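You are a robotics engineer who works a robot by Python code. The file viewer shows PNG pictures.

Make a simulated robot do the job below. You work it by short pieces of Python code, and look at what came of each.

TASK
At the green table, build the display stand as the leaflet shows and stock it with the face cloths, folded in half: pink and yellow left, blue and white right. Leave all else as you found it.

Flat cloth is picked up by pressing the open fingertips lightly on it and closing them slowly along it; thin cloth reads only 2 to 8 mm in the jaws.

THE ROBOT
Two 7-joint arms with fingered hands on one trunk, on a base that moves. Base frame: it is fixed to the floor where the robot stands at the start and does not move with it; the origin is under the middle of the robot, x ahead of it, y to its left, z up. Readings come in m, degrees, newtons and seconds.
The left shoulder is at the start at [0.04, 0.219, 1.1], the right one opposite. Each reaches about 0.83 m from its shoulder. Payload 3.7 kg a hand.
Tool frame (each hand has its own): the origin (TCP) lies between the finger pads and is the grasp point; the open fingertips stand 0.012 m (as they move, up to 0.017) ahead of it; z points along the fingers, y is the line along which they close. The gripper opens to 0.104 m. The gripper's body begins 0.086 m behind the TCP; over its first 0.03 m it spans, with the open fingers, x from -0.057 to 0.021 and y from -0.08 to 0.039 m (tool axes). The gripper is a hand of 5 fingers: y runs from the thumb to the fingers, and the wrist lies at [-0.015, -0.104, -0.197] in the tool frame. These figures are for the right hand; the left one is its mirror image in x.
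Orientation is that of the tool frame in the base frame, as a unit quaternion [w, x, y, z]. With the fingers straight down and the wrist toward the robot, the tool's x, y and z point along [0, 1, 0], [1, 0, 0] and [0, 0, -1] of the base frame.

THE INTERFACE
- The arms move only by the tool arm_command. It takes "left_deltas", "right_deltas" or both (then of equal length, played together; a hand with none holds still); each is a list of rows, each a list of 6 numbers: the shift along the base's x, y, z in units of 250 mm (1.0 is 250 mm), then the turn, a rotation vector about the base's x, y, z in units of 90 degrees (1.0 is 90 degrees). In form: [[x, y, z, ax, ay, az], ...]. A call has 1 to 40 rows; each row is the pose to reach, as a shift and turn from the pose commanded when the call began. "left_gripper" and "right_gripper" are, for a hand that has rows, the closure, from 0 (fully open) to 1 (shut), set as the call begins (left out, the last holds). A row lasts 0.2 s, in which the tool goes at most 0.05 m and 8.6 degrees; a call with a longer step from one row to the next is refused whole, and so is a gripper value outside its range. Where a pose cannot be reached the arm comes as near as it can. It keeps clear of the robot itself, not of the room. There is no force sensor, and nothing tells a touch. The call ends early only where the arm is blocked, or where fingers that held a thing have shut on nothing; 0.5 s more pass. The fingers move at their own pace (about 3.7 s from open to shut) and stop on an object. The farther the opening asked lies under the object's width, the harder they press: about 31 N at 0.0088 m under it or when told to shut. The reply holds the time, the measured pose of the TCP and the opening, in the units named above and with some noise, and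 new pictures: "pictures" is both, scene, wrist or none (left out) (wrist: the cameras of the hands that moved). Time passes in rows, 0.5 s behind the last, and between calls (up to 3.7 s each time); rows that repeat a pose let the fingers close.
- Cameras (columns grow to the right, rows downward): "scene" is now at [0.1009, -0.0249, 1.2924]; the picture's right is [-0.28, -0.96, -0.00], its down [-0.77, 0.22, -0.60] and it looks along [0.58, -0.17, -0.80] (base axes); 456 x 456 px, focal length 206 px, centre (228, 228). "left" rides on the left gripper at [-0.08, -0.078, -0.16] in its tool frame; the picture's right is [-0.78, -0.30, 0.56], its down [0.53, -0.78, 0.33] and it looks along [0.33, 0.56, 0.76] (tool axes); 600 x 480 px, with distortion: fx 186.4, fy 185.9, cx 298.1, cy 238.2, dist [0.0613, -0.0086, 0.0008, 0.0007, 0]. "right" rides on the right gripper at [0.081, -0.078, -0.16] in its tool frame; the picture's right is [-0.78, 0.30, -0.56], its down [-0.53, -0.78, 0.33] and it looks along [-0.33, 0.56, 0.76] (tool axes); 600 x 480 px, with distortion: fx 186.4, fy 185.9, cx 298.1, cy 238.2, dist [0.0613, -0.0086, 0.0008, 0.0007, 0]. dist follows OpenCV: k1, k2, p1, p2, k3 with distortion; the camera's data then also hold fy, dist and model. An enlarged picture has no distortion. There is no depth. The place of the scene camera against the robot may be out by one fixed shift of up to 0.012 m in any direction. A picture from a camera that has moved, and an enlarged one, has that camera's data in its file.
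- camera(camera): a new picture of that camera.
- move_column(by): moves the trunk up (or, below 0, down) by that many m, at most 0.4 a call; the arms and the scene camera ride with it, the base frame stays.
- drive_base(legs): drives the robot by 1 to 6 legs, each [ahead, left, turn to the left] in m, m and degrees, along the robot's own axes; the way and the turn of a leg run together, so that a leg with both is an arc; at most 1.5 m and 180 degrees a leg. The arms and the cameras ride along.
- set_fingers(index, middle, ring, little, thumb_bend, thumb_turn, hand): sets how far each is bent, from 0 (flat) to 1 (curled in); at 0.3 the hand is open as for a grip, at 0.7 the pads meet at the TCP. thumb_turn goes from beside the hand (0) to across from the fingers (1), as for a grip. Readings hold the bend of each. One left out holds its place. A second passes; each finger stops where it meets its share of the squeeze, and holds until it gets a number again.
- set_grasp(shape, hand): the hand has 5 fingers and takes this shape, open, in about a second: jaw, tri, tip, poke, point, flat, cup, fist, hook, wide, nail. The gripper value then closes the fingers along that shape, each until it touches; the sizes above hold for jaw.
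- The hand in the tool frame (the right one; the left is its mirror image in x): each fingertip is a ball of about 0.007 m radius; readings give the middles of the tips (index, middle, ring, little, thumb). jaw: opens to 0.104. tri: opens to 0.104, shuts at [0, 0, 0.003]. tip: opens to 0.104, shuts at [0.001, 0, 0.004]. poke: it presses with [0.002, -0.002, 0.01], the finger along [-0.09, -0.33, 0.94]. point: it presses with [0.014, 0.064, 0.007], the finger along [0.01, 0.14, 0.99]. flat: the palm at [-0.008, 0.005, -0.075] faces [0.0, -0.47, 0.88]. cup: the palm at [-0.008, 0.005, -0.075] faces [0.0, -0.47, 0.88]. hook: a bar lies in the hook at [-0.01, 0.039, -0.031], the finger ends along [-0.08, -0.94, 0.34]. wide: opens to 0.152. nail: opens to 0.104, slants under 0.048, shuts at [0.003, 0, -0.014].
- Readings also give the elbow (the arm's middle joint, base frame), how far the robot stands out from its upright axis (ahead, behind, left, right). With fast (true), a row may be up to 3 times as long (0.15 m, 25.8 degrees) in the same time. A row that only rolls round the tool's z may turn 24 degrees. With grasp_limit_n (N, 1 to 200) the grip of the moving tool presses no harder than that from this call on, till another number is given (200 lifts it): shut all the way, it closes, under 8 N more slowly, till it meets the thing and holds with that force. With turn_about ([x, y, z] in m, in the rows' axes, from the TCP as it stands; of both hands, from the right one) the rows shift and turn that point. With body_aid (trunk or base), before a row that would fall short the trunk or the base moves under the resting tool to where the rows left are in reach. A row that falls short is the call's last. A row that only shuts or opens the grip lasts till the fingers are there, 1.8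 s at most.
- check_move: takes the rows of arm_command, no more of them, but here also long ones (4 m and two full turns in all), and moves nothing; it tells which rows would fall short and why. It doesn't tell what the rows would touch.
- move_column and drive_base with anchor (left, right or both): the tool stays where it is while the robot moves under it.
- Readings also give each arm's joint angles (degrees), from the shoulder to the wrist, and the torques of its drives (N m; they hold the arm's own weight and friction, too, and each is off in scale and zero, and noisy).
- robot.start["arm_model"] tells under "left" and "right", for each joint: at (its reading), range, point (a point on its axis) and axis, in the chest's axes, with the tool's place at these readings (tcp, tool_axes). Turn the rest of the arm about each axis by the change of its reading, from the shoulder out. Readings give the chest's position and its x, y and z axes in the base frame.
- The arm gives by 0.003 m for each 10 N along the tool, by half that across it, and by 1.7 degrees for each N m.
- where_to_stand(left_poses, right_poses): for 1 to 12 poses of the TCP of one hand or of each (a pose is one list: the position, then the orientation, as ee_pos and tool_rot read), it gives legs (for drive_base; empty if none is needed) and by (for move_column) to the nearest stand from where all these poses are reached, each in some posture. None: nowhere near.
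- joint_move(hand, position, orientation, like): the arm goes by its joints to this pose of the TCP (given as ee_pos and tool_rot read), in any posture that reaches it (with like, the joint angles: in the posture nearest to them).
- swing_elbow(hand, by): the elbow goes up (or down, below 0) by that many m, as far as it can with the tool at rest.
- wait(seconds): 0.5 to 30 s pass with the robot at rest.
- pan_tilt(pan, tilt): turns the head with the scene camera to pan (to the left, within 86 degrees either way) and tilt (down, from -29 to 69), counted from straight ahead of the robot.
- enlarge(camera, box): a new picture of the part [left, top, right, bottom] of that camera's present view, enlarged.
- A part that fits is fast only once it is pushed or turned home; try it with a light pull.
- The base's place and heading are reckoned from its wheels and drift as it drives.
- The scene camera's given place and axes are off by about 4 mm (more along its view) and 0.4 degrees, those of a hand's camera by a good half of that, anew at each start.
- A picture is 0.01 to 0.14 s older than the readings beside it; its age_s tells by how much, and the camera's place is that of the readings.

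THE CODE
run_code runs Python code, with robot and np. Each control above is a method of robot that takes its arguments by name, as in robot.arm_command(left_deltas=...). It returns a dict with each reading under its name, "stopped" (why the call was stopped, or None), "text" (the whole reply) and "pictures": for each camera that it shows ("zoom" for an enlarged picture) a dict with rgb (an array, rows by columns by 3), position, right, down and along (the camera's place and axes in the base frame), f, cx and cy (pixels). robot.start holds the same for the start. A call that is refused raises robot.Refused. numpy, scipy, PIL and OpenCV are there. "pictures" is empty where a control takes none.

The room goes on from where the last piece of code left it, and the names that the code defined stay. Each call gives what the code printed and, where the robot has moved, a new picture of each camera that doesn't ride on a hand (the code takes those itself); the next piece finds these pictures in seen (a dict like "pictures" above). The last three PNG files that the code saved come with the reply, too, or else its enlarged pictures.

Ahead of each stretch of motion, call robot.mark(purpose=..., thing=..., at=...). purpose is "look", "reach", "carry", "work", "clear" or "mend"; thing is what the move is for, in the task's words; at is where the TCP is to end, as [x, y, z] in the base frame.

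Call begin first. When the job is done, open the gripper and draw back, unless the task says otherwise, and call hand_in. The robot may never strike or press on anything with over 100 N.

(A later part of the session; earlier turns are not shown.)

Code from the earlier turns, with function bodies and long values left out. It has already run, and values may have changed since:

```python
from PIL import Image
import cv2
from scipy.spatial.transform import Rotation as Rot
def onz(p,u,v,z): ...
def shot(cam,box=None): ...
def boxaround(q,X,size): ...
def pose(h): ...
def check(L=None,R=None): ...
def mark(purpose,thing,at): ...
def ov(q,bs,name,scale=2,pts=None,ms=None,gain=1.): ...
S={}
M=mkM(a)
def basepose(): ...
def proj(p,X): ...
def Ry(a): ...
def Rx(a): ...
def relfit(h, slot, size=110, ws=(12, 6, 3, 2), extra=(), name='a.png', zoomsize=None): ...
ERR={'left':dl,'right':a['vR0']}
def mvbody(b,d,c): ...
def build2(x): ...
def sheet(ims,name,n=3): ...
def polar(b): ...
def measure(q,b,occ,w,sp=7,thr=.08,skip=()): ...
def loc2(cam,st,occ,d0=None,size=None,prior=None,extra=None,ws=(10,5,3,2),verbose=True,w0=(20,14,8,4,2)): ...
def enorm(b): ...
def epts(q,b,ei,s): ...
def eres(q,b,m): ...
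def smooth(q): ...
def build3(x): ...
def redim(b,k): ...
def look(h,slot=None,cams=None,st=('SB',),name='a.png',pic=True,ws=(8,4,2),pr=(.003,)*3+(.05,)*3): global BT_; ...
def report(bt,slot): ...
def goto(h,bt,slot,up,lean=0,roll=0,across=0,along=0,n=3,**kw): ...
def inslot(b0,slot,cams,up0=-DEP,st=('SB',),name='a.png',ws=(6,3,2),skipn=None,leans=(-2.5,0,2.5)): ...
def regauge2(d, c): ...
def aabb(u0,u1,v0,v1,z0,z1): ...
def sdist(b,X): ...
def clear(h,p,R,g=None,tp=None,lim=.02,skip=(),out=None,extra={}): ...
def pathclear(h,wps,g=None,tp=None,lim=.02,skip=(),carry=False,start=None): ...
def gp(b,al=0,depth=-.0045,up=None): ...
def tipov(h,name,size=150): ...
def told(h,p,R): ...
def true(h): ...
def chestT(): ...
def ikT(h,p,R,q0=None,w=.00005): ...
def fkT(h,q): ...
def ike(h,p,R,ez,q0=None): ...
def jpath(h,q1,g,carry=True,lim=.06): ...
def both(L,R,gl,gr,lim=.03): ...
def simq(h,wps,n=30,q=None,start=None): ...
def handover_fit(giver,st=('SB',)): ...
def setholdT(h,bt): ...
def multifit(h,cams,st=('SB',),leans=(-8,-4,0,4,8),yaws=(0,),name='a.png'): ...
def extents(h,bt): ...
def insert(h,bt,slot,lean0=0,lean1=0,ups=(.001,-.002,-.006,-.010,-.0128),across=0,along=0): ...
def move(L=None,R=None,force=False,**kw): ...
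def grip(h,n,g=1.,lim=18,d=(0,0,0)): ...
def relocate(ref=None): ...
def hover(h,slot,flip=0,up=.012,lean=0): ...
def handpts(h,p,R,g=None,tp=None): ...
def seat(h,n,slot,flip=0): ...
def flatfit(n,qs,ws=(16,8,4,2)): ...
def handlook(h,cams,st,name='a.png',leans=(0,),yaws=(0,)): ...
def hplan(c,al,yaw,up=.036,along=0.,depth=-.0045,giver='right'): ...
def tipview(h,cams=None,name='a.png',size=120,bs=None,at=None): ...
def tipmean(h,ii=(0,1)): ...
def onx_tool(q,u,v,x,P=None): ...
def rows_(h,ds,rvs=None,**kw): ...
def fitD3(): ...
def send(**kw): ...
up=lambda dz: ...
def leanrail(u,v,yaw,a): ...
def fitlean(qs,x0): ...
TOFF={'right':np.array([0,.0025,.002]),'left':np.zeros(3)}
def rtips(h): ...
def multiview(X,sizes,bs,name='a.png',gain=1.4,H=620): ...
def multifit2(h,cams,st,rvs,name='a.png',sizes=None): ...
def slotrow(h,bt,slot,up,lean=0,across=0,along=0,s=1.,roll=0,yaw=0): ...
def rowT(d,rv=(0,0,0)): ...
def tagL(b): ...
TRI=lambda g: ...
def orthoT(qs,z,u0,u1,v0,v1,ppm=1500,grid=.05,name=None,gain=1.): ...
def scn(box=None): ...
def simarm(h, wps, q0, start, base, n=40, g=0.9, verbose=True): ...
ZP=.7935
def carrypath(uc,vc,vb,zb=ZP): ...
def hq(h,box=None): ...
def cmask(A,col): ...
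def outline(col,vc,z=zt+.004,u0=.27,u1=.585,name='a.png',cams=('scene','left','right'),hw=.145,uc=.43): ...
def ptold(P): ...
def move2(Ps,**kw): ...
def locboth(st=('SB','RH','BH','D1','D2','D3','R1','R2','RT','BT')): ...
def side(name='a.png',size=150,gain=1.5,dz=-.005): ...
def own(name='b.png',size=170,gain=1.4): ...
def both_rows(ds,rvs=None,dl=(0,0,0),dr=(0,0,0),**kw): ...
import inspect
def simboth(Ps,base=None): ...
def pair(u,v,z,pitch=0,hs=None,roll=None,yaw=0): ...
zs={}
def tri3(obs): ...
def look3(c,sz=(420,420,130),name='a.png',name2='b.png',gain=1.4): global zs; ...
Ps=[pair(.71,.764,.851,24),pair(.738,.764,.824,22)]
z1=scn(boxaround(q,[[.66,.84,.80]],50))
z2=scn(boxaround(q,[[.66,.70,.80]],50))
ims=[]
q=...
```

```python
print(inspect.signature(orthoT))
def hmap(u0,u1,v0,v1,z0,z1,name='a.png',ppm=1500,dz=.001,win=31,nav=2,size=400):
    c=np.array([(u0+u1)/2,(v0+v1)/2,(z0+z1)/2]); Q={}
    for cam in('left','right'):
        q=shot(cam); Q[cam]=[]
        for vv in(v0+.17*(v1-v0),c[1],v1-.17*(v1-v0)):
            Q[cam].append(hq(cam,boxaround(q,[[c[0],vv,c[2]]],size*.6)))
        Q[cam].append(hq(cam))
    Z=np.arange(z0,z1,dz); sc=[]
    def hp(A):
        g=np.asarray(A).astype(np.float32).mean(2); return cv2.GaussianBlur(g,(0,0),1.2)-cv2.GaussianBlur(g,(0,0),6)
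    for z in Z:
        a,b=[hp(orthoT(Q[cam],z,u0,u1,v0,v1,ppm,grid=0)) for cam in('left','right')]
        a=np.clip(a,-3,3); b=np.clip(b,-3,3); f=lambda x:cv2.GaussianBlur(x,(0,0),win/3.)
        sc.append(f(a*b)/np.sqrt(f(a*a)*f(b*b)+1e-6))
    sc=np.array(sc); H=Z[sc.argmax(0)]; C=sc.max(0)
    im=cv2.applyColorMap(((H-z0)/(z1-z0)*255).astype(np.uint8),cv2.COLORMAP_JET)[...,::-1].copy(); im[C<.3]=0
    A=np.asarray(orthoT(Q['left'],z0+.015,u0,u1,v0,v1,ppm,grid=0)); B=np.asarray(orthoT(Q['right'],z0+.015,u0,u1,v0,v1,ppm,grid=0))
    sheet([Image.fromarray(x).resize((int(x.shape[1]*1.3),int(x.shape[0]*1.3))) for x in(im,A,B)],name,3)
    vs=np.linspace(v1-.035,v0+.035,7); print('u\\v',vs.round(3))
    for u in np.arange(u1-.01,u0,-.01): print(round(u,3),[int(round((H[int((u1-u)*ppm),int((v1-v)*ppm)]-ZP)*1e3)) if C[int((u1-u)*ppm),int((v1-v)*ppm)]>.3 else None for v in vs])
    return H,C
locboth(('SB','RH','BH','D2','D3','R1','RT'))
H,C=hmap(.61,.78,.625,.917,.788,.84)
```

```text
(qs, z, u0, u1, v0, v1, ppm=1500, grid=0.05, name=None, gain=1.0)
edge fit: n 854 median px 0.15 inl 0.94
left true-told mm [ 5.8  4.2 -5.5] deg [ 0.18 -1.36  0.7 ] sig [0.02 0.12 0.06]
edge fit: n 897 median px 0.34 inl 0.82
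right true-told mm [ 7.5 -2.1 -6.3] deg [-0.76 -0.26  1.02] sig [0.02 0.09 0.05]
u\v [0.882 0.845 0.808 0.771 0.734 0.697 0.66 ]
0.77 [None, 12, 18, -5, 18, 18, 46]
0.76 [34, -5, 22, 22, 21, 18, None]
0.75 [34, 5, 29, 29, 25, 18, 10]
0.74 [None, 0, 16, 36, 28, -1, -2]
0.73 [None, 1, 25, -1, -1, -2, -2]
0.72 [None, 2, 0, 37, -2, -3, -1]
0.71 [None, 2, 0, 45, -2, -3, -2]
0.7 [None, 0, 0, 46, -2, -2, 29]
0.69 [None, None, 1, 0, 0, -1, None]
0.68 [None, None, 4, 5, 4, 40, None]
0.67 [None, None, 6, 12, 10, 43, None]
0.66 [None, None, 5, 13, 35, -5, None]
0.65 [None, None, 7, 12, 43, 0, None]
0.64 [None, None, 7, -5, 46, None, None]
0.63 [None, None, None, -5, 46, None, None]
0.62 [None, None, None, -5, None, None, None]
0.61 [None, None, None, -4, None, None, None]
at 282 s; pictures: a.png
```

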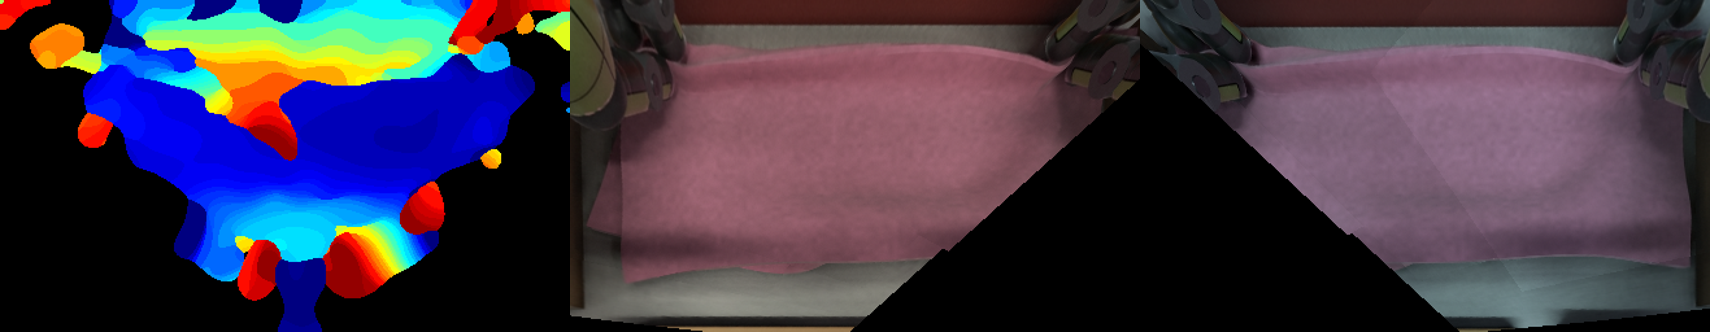

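```python
ERR['left'][3:]=np.radians([0.1,-.2,.5]); ERR['right'][3:]=np.radians([-.1,-.2,.95]); ERR['left'][:3]=[.0052,.0025,-.0045]; ERR['right'][:3]=[.0065,-.0022,-.0058]
print(true('left')[0],true('right')[0])
mark('work','pink face cloth',[.747,.764,.821])
move2([pair(.748,.764,.821,26)],step=.004,astep=2,nmin=4)
look3([.70,.77,.81],(480,480,90))
```

```text
[0.7394 0.8679 0.8224] [0.7379 0.6612 0.8239]
left T [0.7428 0.8647 0.8257] ypr [-0.14 25.37 -6.37] w 0.003 q [81.2, 21.1, -94.7, 68.8, 23.9, -43.7, 82.1] elbow [0.36 1.1  1.01]
right T [0.74   0.6627 0.8263] ypr [-1.18 25.49  6.06] w 0.0067 q [71.7, 27.4, -78.0, 72.6, 21.2, -45.3, 68.9] elbow [0.33 0.44 0.97]
at 283 s; pictures: scene, a.png, b.png
```

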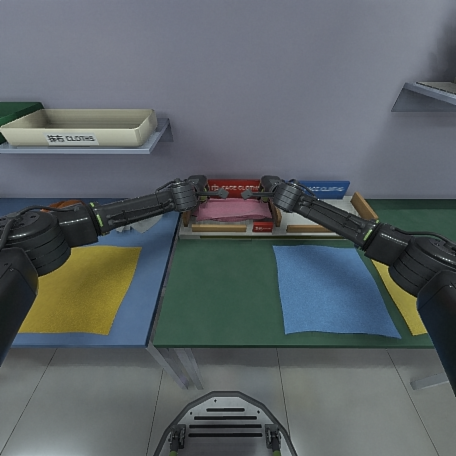

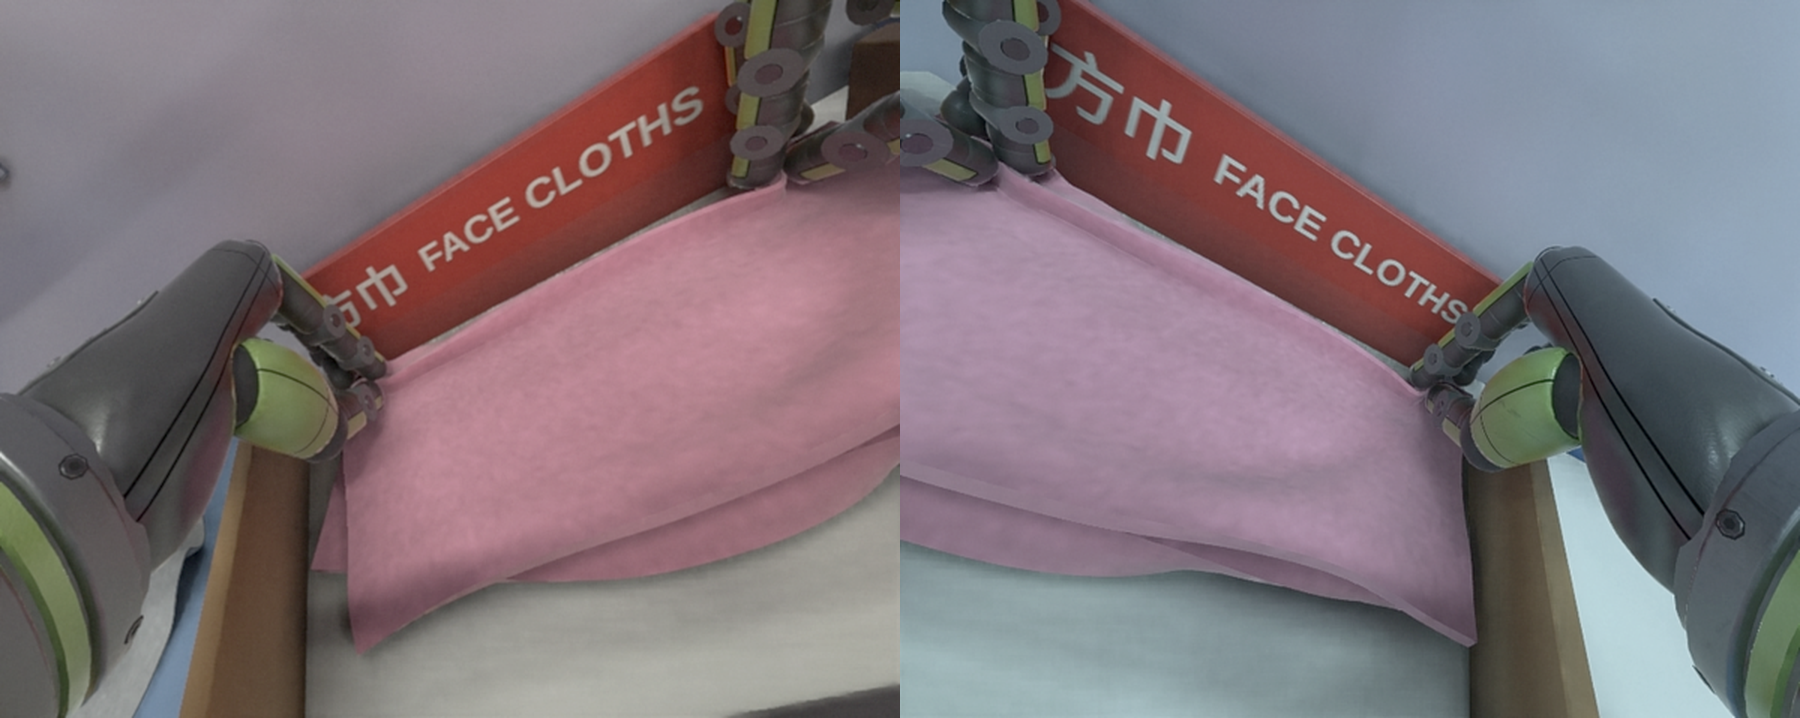

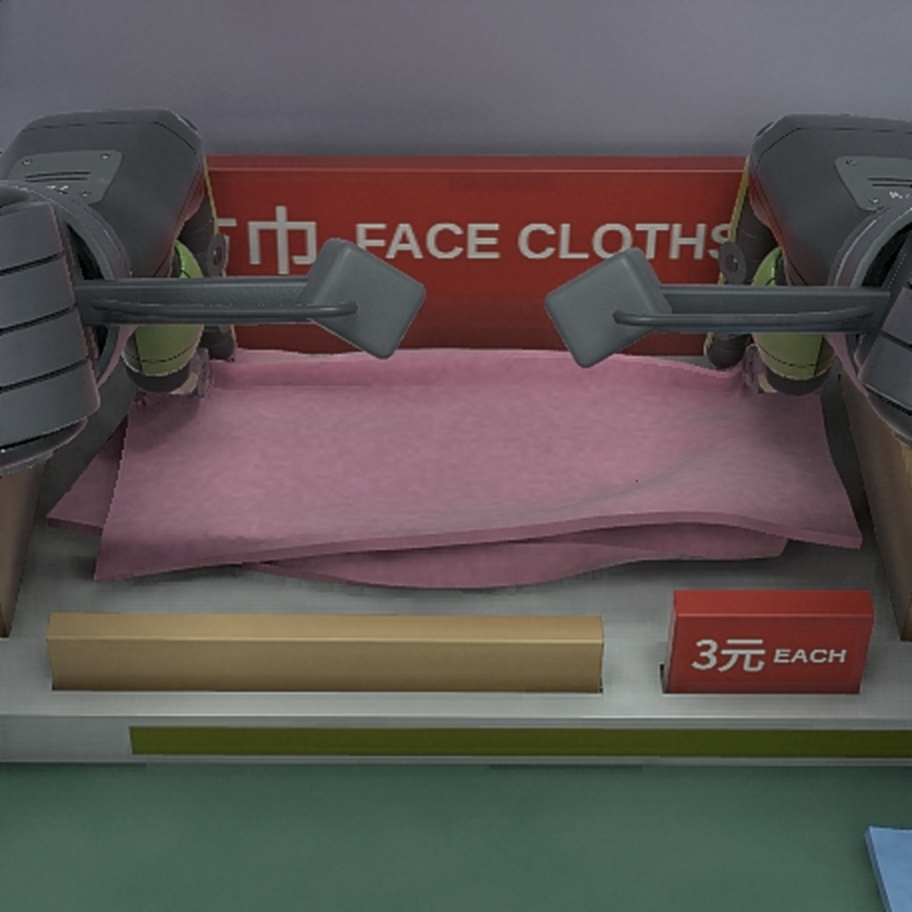

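```python
P=pair(.748,.764,.821,26); P['left']=(P['left'][0]+[0,0,.012],P['left'][1]); P['right']=(P['right'][0]+[.002,.001,.036],P['right'][1])
mark('mend','pink face cloth',[.75,.662,.857])
move2([P],step=.008,astep=2,nmin=4)
look3([.70,.77,.81],(480,480,90))
```

```text
left T [0.743  0.8641 0.8377] ypr [-0.42 26.22 -5.77] w 0.003 q [82.2, 21.4, -94.4, 69.9, 23.9, -44.7, 81.7] elbow [0.36 1.11 1.02]
right T [0.742  0.6647 0.8618] ypr [-1.   25.6   5.95] w 0.0067 q [76.0, 27.8, -78.5, 74.0, 25.9, -47.8, 66.6] elbow [0.34 0.44 0.99]
at 285 s; pictures: scene, a.png, b.png
```

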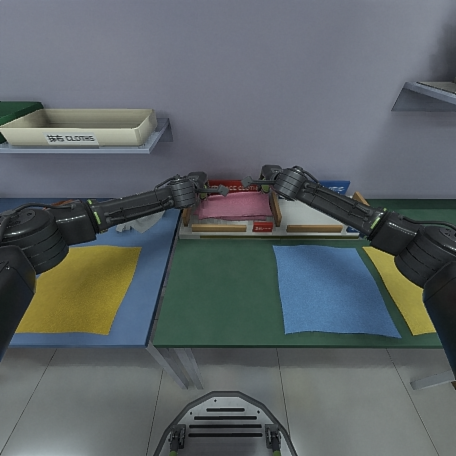

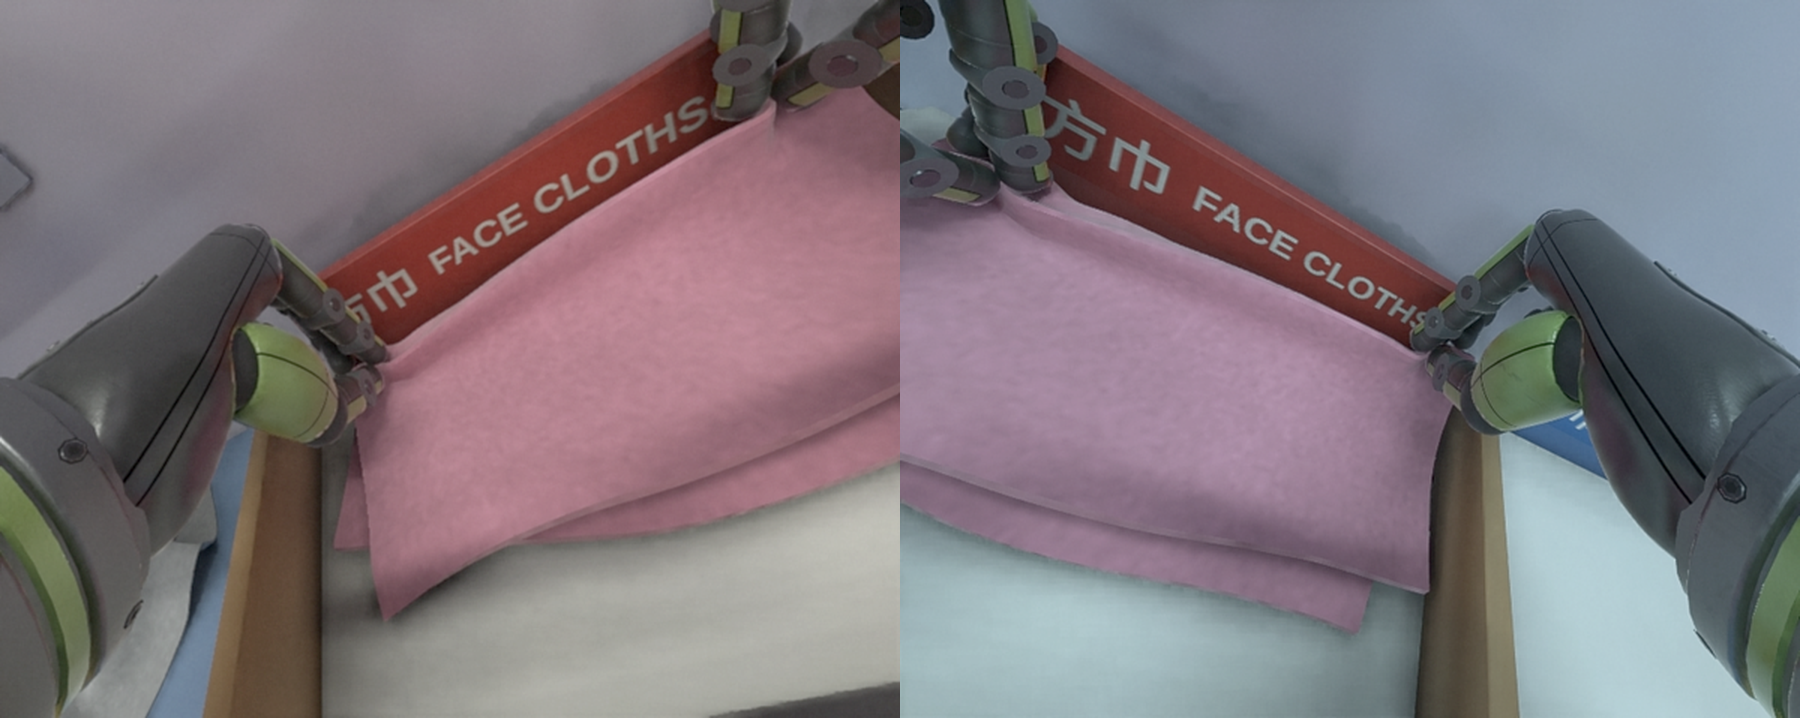

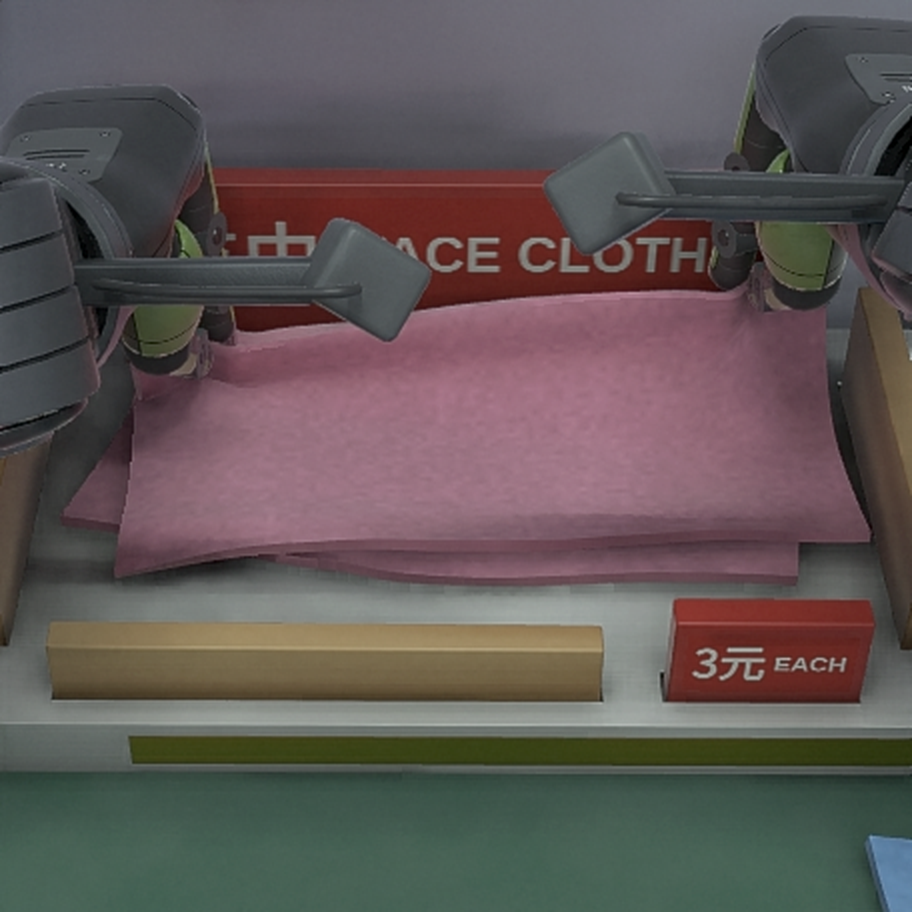

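```python
def corners(d):
    out={}
    for n,obs in d.items():
        X,r=tri3([(zs[c],np.array(p)/(2 if c=='scene' else 1.5)) for c,p in obs.items()]); out[n]=X; print(n,X,r)
    return out
cs=corners(dict(topL=dict(scene=(115,575),left=(386,622)),botL=dict(scene=(63,520),left=(334,547)),topR=dict(scene=(870,536),right=(528,593)),botR=dict(scene=(797,578),right=(456,634))))
print(cs['topL']-cs['botL'],cs['topR']-cs['botR'])
```

```text
topL [0.6501 0.8836 0.801 ] [0.3, 0.3]
botL [0.6804 0.9052 0.7999] [1.0, 1.0]
topR [0.6678 0.6301 0.8038] [0.1, 0.1]
botR [0.6515 0.6564 0.7992] [0.1, 0.1]
[-0.0303 -0.0216  0.0011] [ 0.0163 -0.0263  0.0046]
at 285 s; pictures: none, as the robot has not moved
```

```python
mark('carry','pink face cloth',[.735,.765,.82])
move2([pair(.735,.766,.819,23)],step=.009,astep=2,nmin=4)
mark('clear','pink face cloth',[.715,.766,.87])
Ps=[pair(.733,.766,.820,23),pair(.730,.766,.822,23),pair(.727,.766,.826,23),pair(.722,.766,.84,23),pair(.70,.766,.875,22)]
W=[ptold(P) for P in Ps]
def rows_to(h,poses):
    p0,R0=pose(h); return [rowT(p-p0,np.degrees(Rot.from_matrix(R@R0.T).as_rotvec())) for p,R in poses]
def seq(lst,**kw):
    W=[ptold(pair(*a) if not isinstance(a,dict) else a) for a in lst]
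    send(left_deltas=rows_to('left',[w['left'] for w in W]),right_deltas=rows_to('right',[w['right'] for w in W]),**kw)
seq([(.734,.766,.819,23),(.733,.766,.82,23),(.731,.766,.821,23),(.729,.766,.822,23),(.727,.766,.824,23),(.726,.766,.828,23),(.724,.766,.836,23),(.719,.766,.848,23),(.711,.766,.862,22),(.704,.766,.872,22),(.70,.766,.876,22)],left_gripper=.7,right_gripper=.7)
look3([.70,.77,.81],(440,440,90))
```

```text
left T [0.7301 0.8671 0.8245] ypr [-0.34 22.9  -6.07] w 0.003 q [81.8, 22.5, -94.5, 71.6, 27.6, -45.8, 79.7] elbow [0.36 1.11 1.01]
right T [0.7275 0.6645 0.8264] ypr [-1.15 23.18  6.85] w 0.0067 q [72.3, 28.7, -78.3, 75.3, 24.7, -47.3, 67.9] elbow [0.33 0.44 0.98]
left T [0.6943 0.8669 0.8791] ypr [-0.78 21.8  -6.14] w 0.0317 q [88.1, 27.7, -94.2, 84.5, 33.5, -53.9, 79.0] elbow [0.35 1.14 1.05]
right T [0.6915 0.6653 0.8806] ypr [-0.62 21.7   5.67] w 0.0307 q [77.2, 33.4, -77.5, 87.6, 30.5, -57.8, 66.7] elbow [0.33 0.41 1.  ]
at 289 s; pictures: scene, a.png, b.png
```

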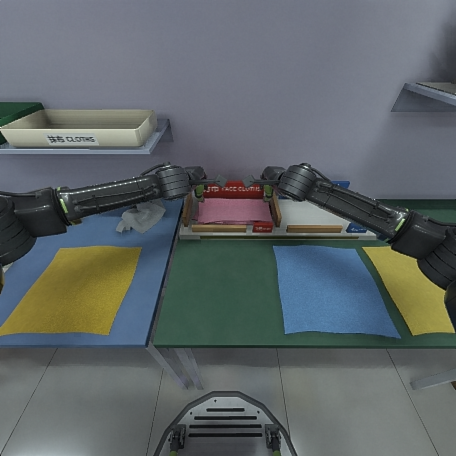

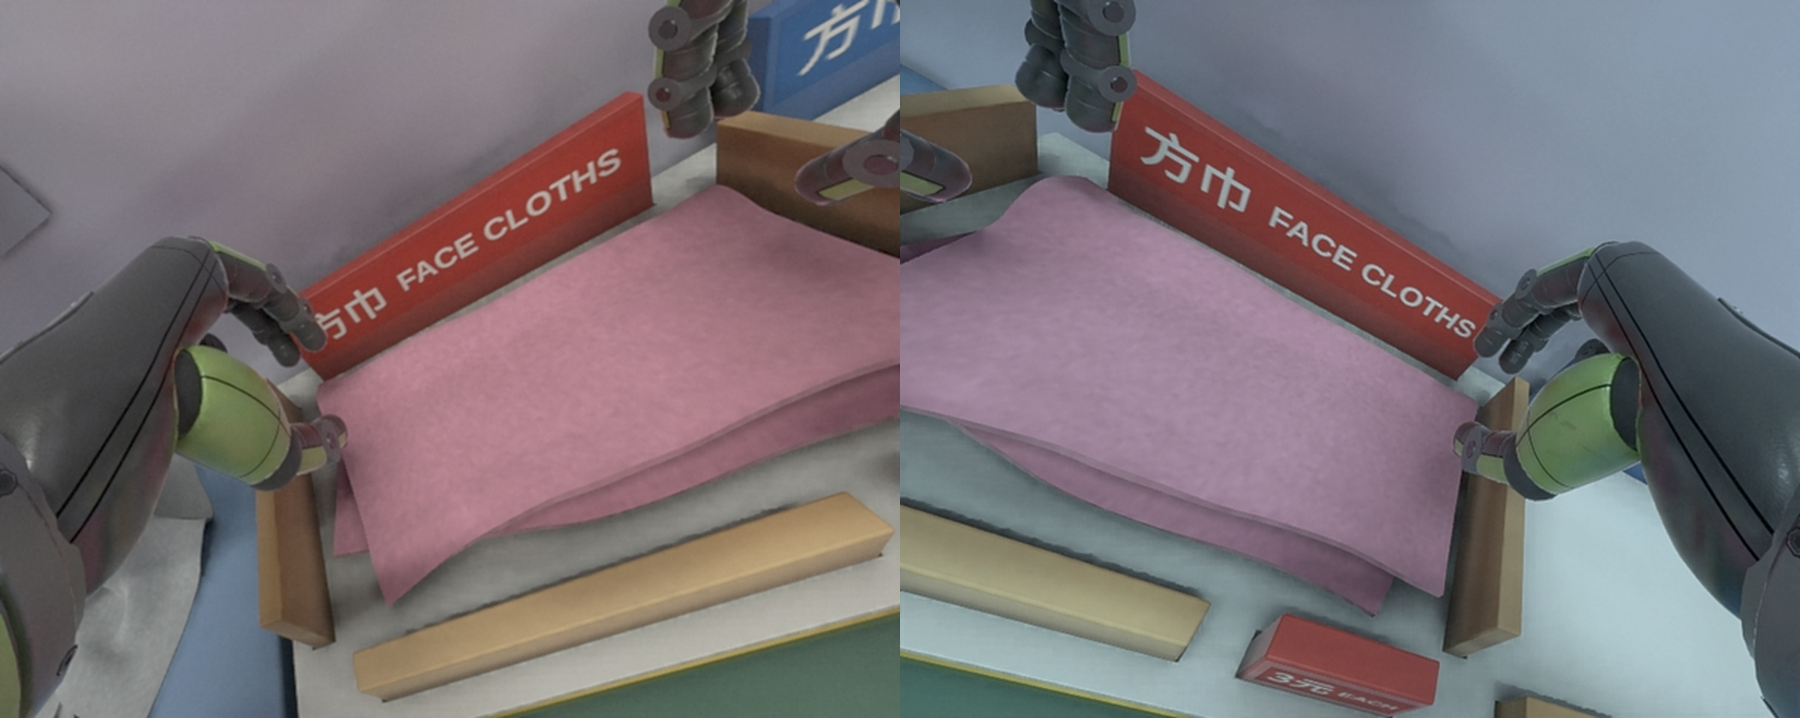

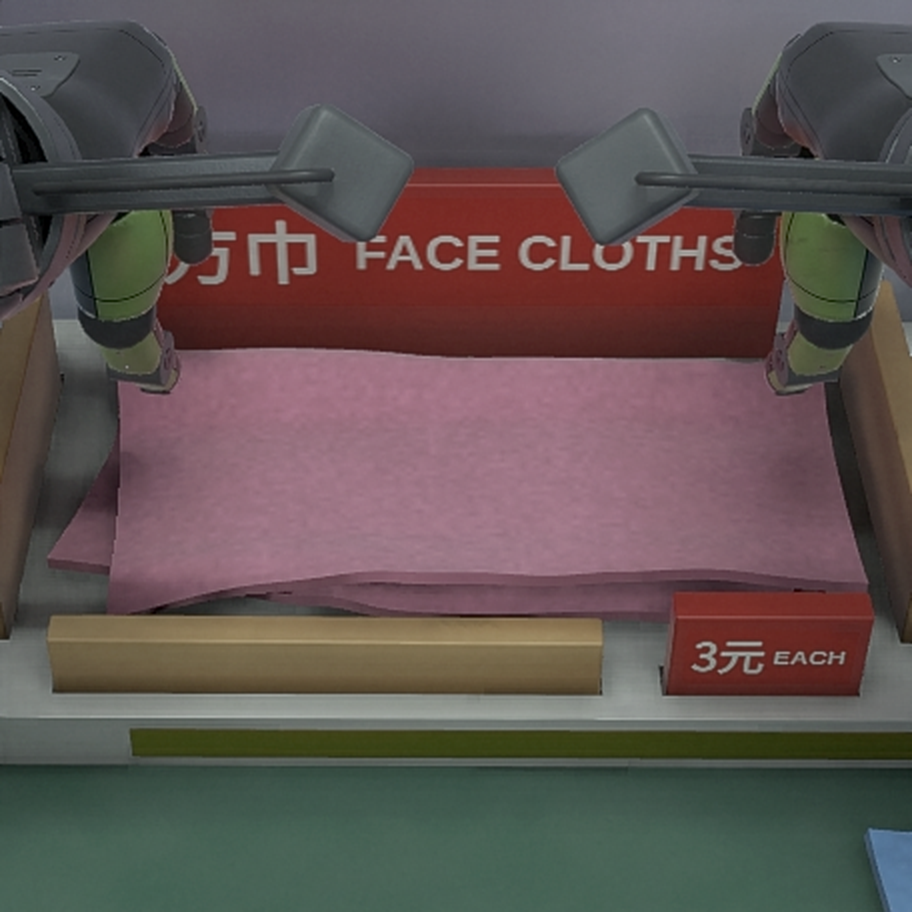

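```python
locboth(('SB','RH','BH','D2','D3','R1','R2','RT'))
look3([.70,.77,.81],(440,440,90),name=None and 'x' or 'a.png')
cs=corners(dict(topL=dict(scene=(108,612),left=(390,605)),botL=dict(scene=(49,560),left=(334,556)),topR=dict(scene=(866,584),right=(541,598))))
cs['botR']=onz(zs['right'],476/1.5,615/1.5,.7985); print(cs['botR'])
print(cs['topL']-cs['botL'],cs['topR']-cs['botR'])
H,C=hmap(.60,.79,.625,.917,.788,.84,name='b.png')
```

```text
edge fit: n 2157 median px 0.52 inl 0.77
left true-told mm [ 4.7  1.2 -3. ] deg [0.08 0.1  0.52] sig [0.03 0.05 0.05]
edge fit: n 1581 median px 0.52 inl 0.74
right true-told mm [ 7.  -1.4 -4.4] deg [-0.65  0.36  0.52] sig [0.03 0.06 0.05]
topL [0.6266 0.8829 0.8025] [0.4, 0.4]
botL [0.6557 0.9069 0.7996] [0.5, 0.5]
topR [0.6376 0.6365 0.806 ] [0.3, 0.3]
[0.6261 0.6626 0.7985]
[-0.0291 -0.024   0.0029] [ 0.0115 -0.0261  0.0075]
u\v [0.882 0.845 0.808 0.771 0.734 0.697 0.66 ]
0.78 [8, -5, 0, 9, 7, 12, 8]
0.77 [10, 7, 12, 40, 40, 41, 10]
0.76 [12, 26, 23, 31, 26, 30, 11]
0.75 [17, 20, 31, 37, 37, 38, 15]
0.74 [23, 21, 37, 45, 46, 15, 16]
0.73 [28, 44, 46, 45, 46, 11, 11]
0.72 [33, 10, 9, 9, 9, 10, 9]
0.71 [11, 10, 10, 9, 9, 10, 10]
0.7 [11, 10, 10, 10, 10, 10, 12]
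0.69 [12, 10, 10, 9, 10, 10, 12]
0.68 [13, 10, 10, 10, 10, 10, 12]
0.67 [None, 11, 10, 10, 10, 10, 11]
0.66 [None, 10, 11, 11, 11, 11, -5]
0.65 [None, -5, 12, 12, 11, 12, -5]
0.64 [None, 2, 5, 9, 8, 5, -5]
0.63 [None, None, 5, 4, 6, -1, None]
0.62 [None, None, -1, 6, 11, 4, None]
0.61 [None, None, None, -4, 11, 15, None]
0.6 [None, None, None, -4, -4, None, None]
at 289 s; pictures: a.png, b.png
```

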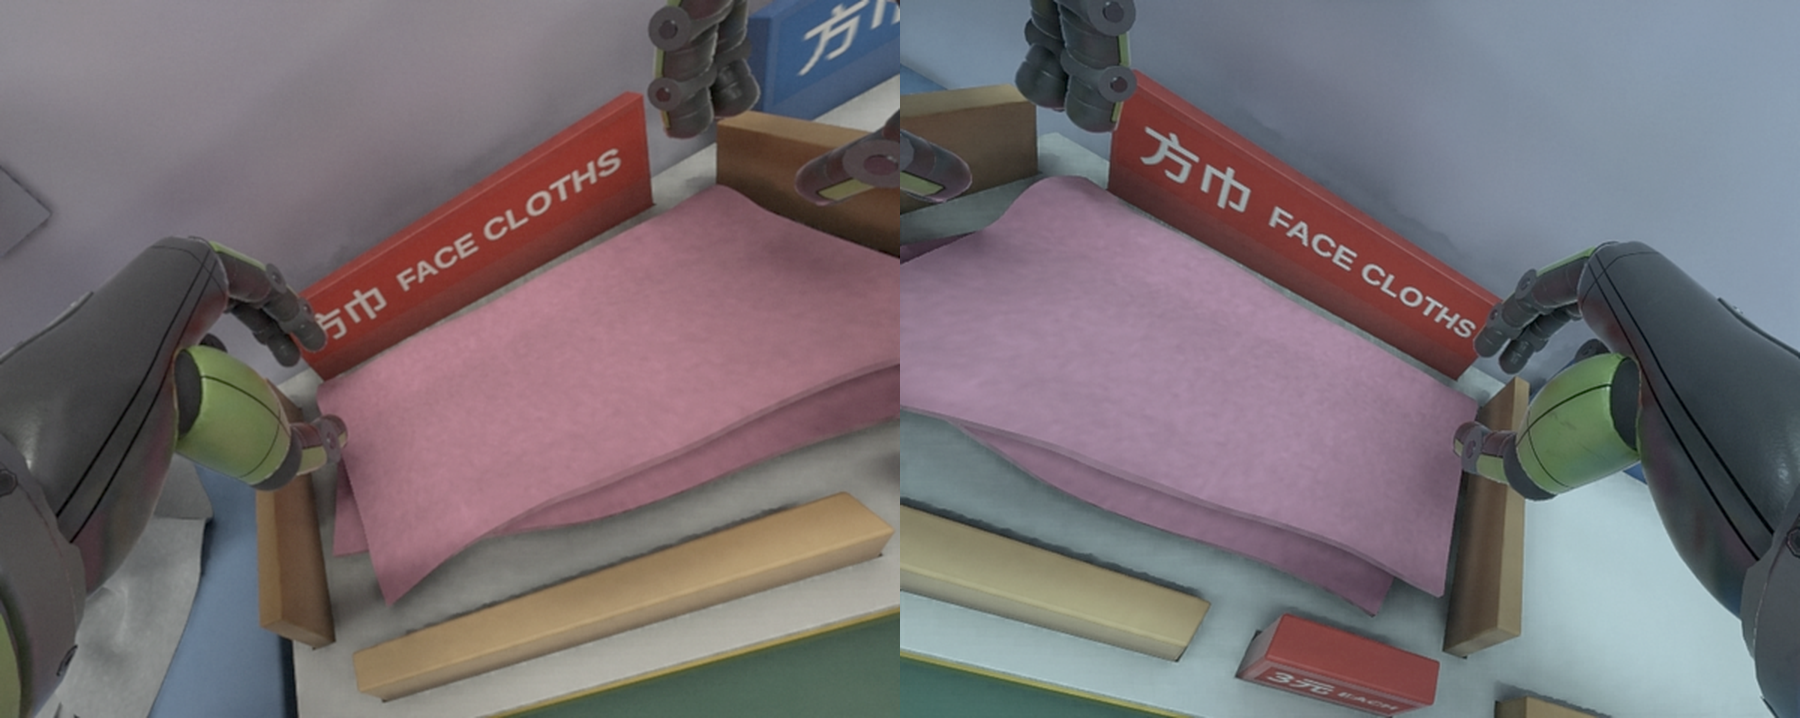

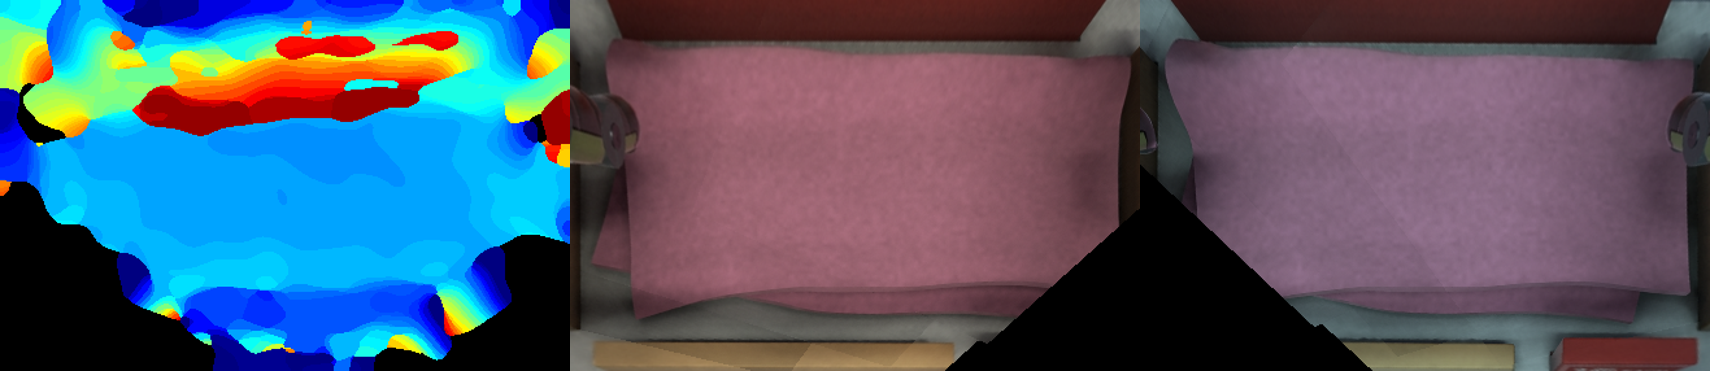

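```python
h='left'; Rm=pair(0,0,0,9,roll=3)['left'][1]; th=np.array(S['left_fingertips'])[4]+TOFF['left'] if np.ndim(TOFF['left'])==1 else (np.array(S['left_fingertips'])+TOFF['left'])[4]
print(th,np.array(S['left_fingertips']).round(4).tolist())
def thumbat(X): return told('left',np.array(X)-Rm@th,Rm)
for X in([.662,.866,.809],[.686,.884,.809]):
    w=thumbat(X); print(w[0].round(4),clear('left',*w,tp=S['left_fingertips'],lim=.03,skip=('table',)))
L=[thumbat([.664,.866,.835]),thumbat([.662,.866,.814])]
check(L); both(L,None,None,None)
```

```text
[-0.0002 -0.0239  0.0026] [[-0.0084, 0.0234, 0.0044], [0.0082, 0.0229, 0.0029], [0.0252, -0.0072, -0.0561], [0.0358, -0.008, -0.0625], [-0.0002, -0.0239, 0.0026]]
[0.6805 0.8651 0.8183] {'SB': (10.2, 'th'), 'D2': (19.2, 'f3'), 'R1': (24.8, 'th'), 'shelf2': (24.4, 'wristbig')}
[0.7045 0.8831 0.8183] {'SB': (10.2, 'th'), 'RH': (27.8, 'f1'), 'D2': (11.8, 'f2'), 'shelf2': (5.2, 'wristbig')}
every row is in reach
left fingertips at the last pose, as now bent (base frame): [[0.907, 0.624, 0.823], [0.912, 0.64, 0.822], [0.881, 0.671, 0.876], [0.883, 0.682, 0.881], [0.865, 0.646, 0.817]]
{'hands': (13.9, 'cam/cam', 0.69)}
at 289 s; pictures: scene
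```

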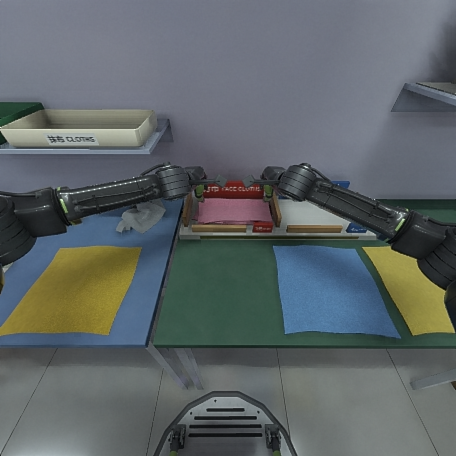

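```python
Rm=pair(0,0,0,14,roll=4)['left'][1]
mark('mend','pink face cloth',[.685,.862,.816])
move(L=[thumbat([.665,.863,.835]),thumbat([.662,.862,.8125])],step=.012,astep=3)
loc2('left',[M[k] for k in('SB','RH','D2','D3','R1','RT')],list(M.values()))
print(rtips('left')[[0,1,4]].round(4))
def tipshot(X,name='a.png',s=(160,120)):
    ims=[]
    for cam,z_ in zip(('left','right'),s):
        q=shot(cam); ims.append(ov(hq(cam,boxaround(q,[X],z_)),[],None,1.5,gain=1.6))
    sheet(ims,name,2)
tipshot(rtips('left')[4],s=(200,140))
```

```text
left T [0.6798 0.8606 0.8245] ypr [-0.56 13.86 -4.3 ] w 0.0315 q [85.6, 24.5, -96.3, 80.5, 39.3, -55.0, 76.3] elbow [0.35 1.12 1.04]
edge fit: n 1690 median px 0.6 inl 0.73
left true-told mm [ 5.   1.1 -4.3] deg [-0.08  0.27  0.47] sig [0.01 0.03 0.04]
[[0.7085 0.853  0.822 ]
 [0.7079 0.8697 0.8222]
 [0.6622 0.8614 0.8121]]
at 291 s; pictures: scene, a.png
```

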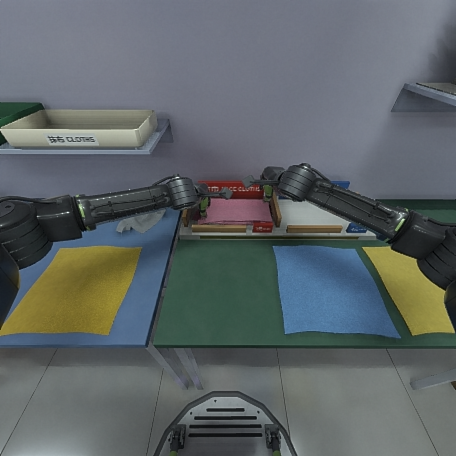

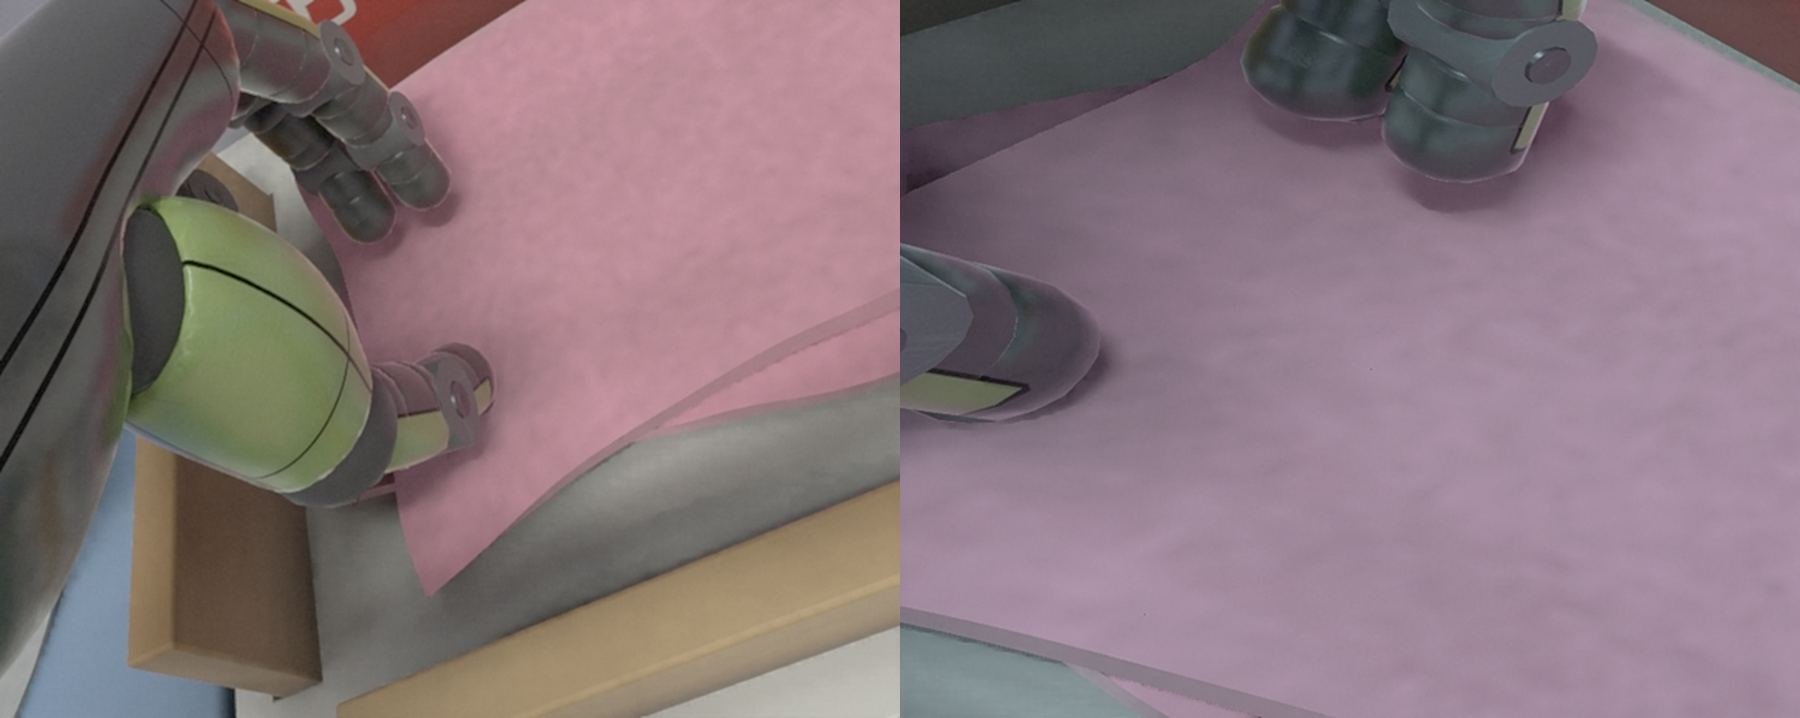

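```python
def bayortho(cam,vc,z=.802,ppm=2800,u0=.60,u1=.79,hw=.155):
    if cam=='scene':
        q=scn(); qs=[scn(boxaround(q,[[.69,vc+d,z]],60)) for d in(.08,-.08)]+[q]
    else:
        q=shot(cam); qs=[hq(cam,boxaround(q,[[.68,vc+d,z]],240)) for d in(.09,0,-.09)]+[hq(cam)]
    return Image.fromarray(np.asarray(orthoT(qs,z,u0,u1,vc-hw,vc+hw,ppm,grid=.02,gain=1.4)))
A0=[bayortho('right',.771),bayortho('scene',.771)]
rows_('left',[(0,0,-.0012),(.002,.0015,-.0013),(.0045,.0035,-.0013),(.007,.0055,-.0013),(.009,.007,-.0013)],[(0,0,0)]*5)
A1=[bayortho('right',.771),bayortho('scene',.771)]
sheet(A0+A1,'a.png',2)
```

```text
left T [0.689  0.8675 0.8233] ypr [-0.55 13.79 -4.4 ] w 0.0341 q [85.4, 24.4, -96.1, 78.2, 40.3, -53.4, 74.4] elbow [0.35 1.12 1.04]
at 292 s; pictures: scene, a.png
```

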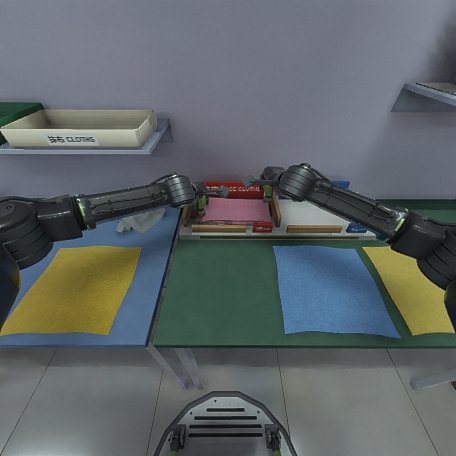

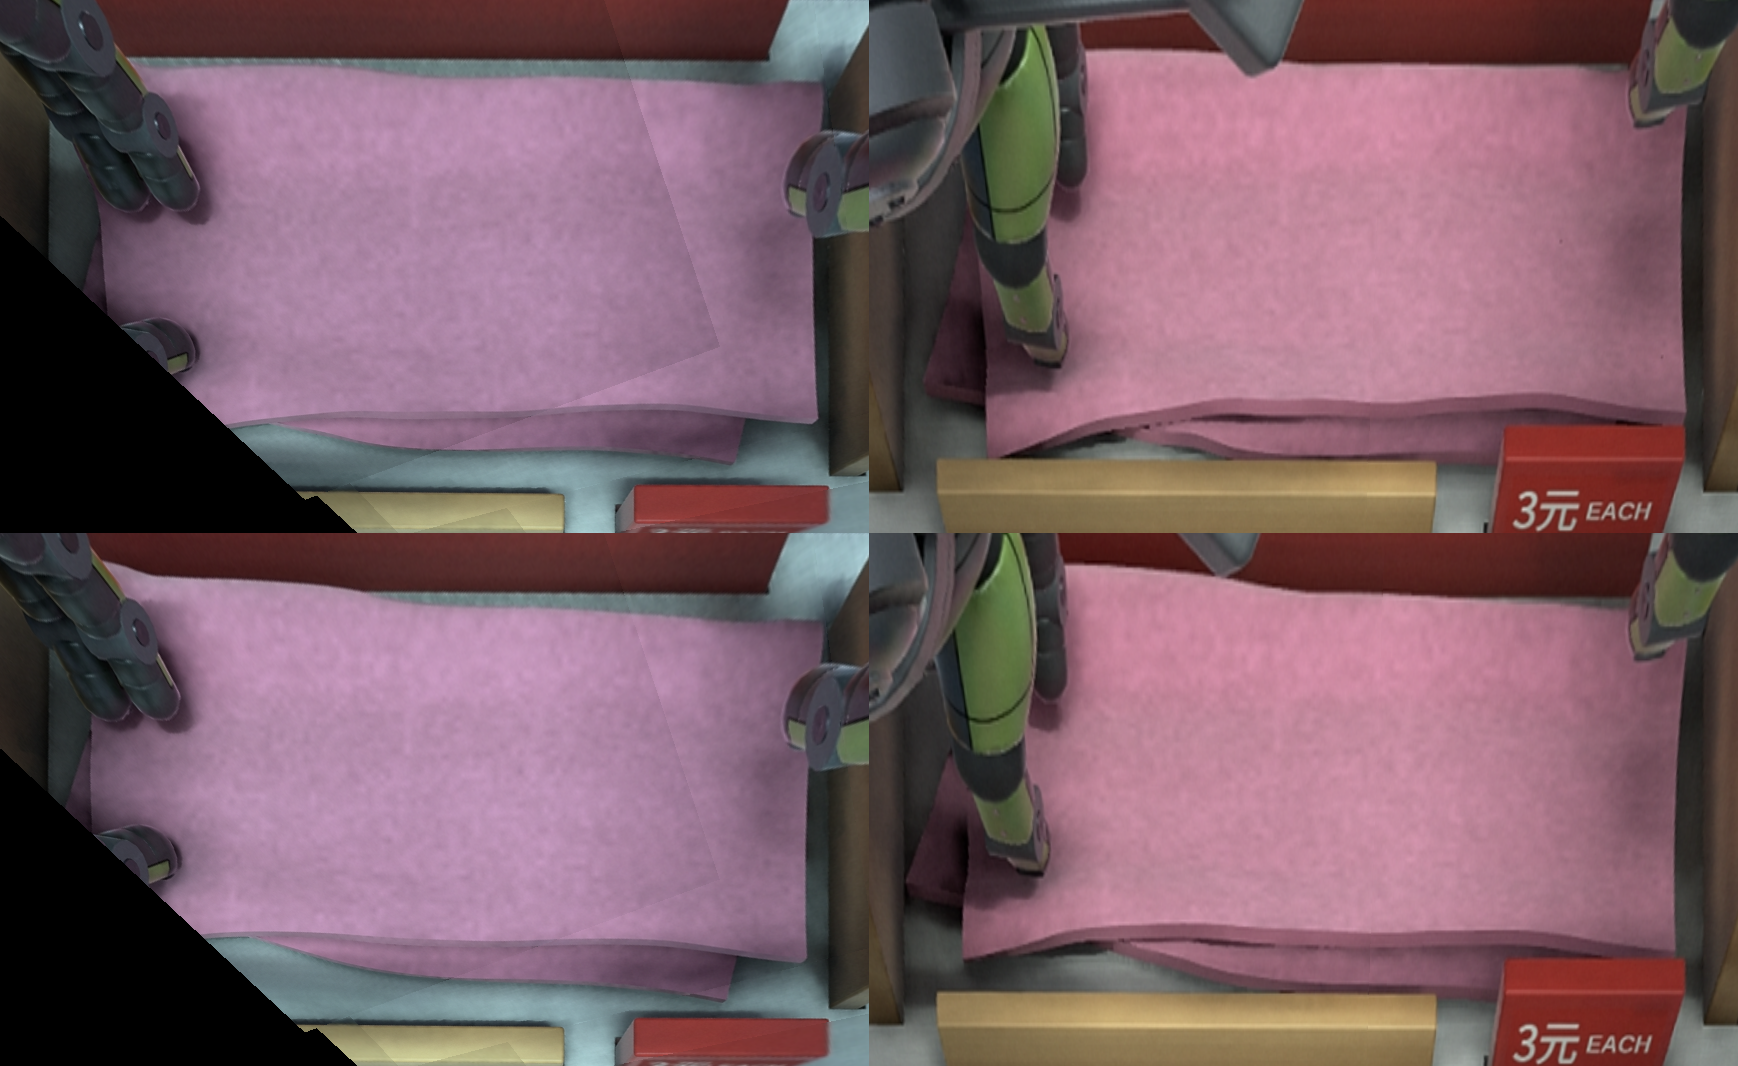

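```python
gA=.3; RmR=pair(0,0,0,0,roll=1)['right'][1]
tA=TRI(gA); fA=(tA[0]+tA[1])/2+(TOFF['right'] if np.ndim(TOFF['right'])==1 else TOFF['right'][0])
def fingersat(X,f=None): return told('right',np.array(X)-RmR@(fA if f is None else f),RmR)
print(fA,TOFF)
for X in([.630,.685,.8045],[.630,.685,.83]):
    w=fingersat(X); print(w[0].round(4),clear('right',*w,tp=tA,lim=.03,skip=()))
R=[fingersat([.66,.678,.875]),fingersat([.633,.685,.85]),fingersat([.631,.685,.82])]
L=[thumbat([.660,.859,.812]),thumbat([.64,.872,.82])]
check(L,R); both(L,R,None,None)
for X in([.636,.874,.8045],[.651,.889,.8045]):
    w=thumbat(X); print(w[0].round(4),clear('left',*w,tp=S['left_fingertips'],lim=.03,skip=('table',)))
simarm('right',R,S['right_joint angles'],pose('right'),basepose()[0],g=gA)
```

```text
[-0.0005  0.0445  0.006 ] {'right': array([0.    , 0.0025, 0.002 ]), 'left': array([0., 0., 0.])}
[0.5785 0.6868 0.8149] {'SB': (9.7, 'f1'), 'R1': (24.3, 'f0'), 'RT': (0.5, 'f0')}
[0.5785 0.6868 0.8404] {'RT': (5.6, 'f0')}
every row is in reach
left fingertips at the last pose, as now bent (base frame): [[0.887, 0.637, 0.834], [0.892, 0.653, 0.833], [0.856, 0.685, 0.883], [0.857, 0.697, 0.887], [0.846, 0.658, 0.824]]
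right fingertips at the last pose, as now bent (base frame): [[0.765, 0.498, 0.827], [0.76, 0.481, 0.826], [0.726, 0.473, 0.886], [0.721, 0.463, 0.891], [0.718, 0.504, 0.827]]
{'hands': (5.1, 'cam/cam', 1.0)}
[0.6535 0.8733 0.8171] {'SB': (8.3, 'th'), 'D2': (15.7, 'f2'), 'R1': (-0.8, 'th')}
[0.6685 0.8883 0.8171] {'SB': (8.3, 'th'), 'D2': (10.7, 'f2'), 'R1': (11.4, 'th')}
right end q [ 78.  34. -80.  99.  47. -77.  67.] margins [ 86.  54.  67.  45. 110.  35. 105.] elbow [0.33 0.41 1.01] minz 1.0 {'RT': (1.6, 'f0', 1.0), 'R1': (26.5, 'f0', 1.0)}
at 292 s; pictures: scene
```

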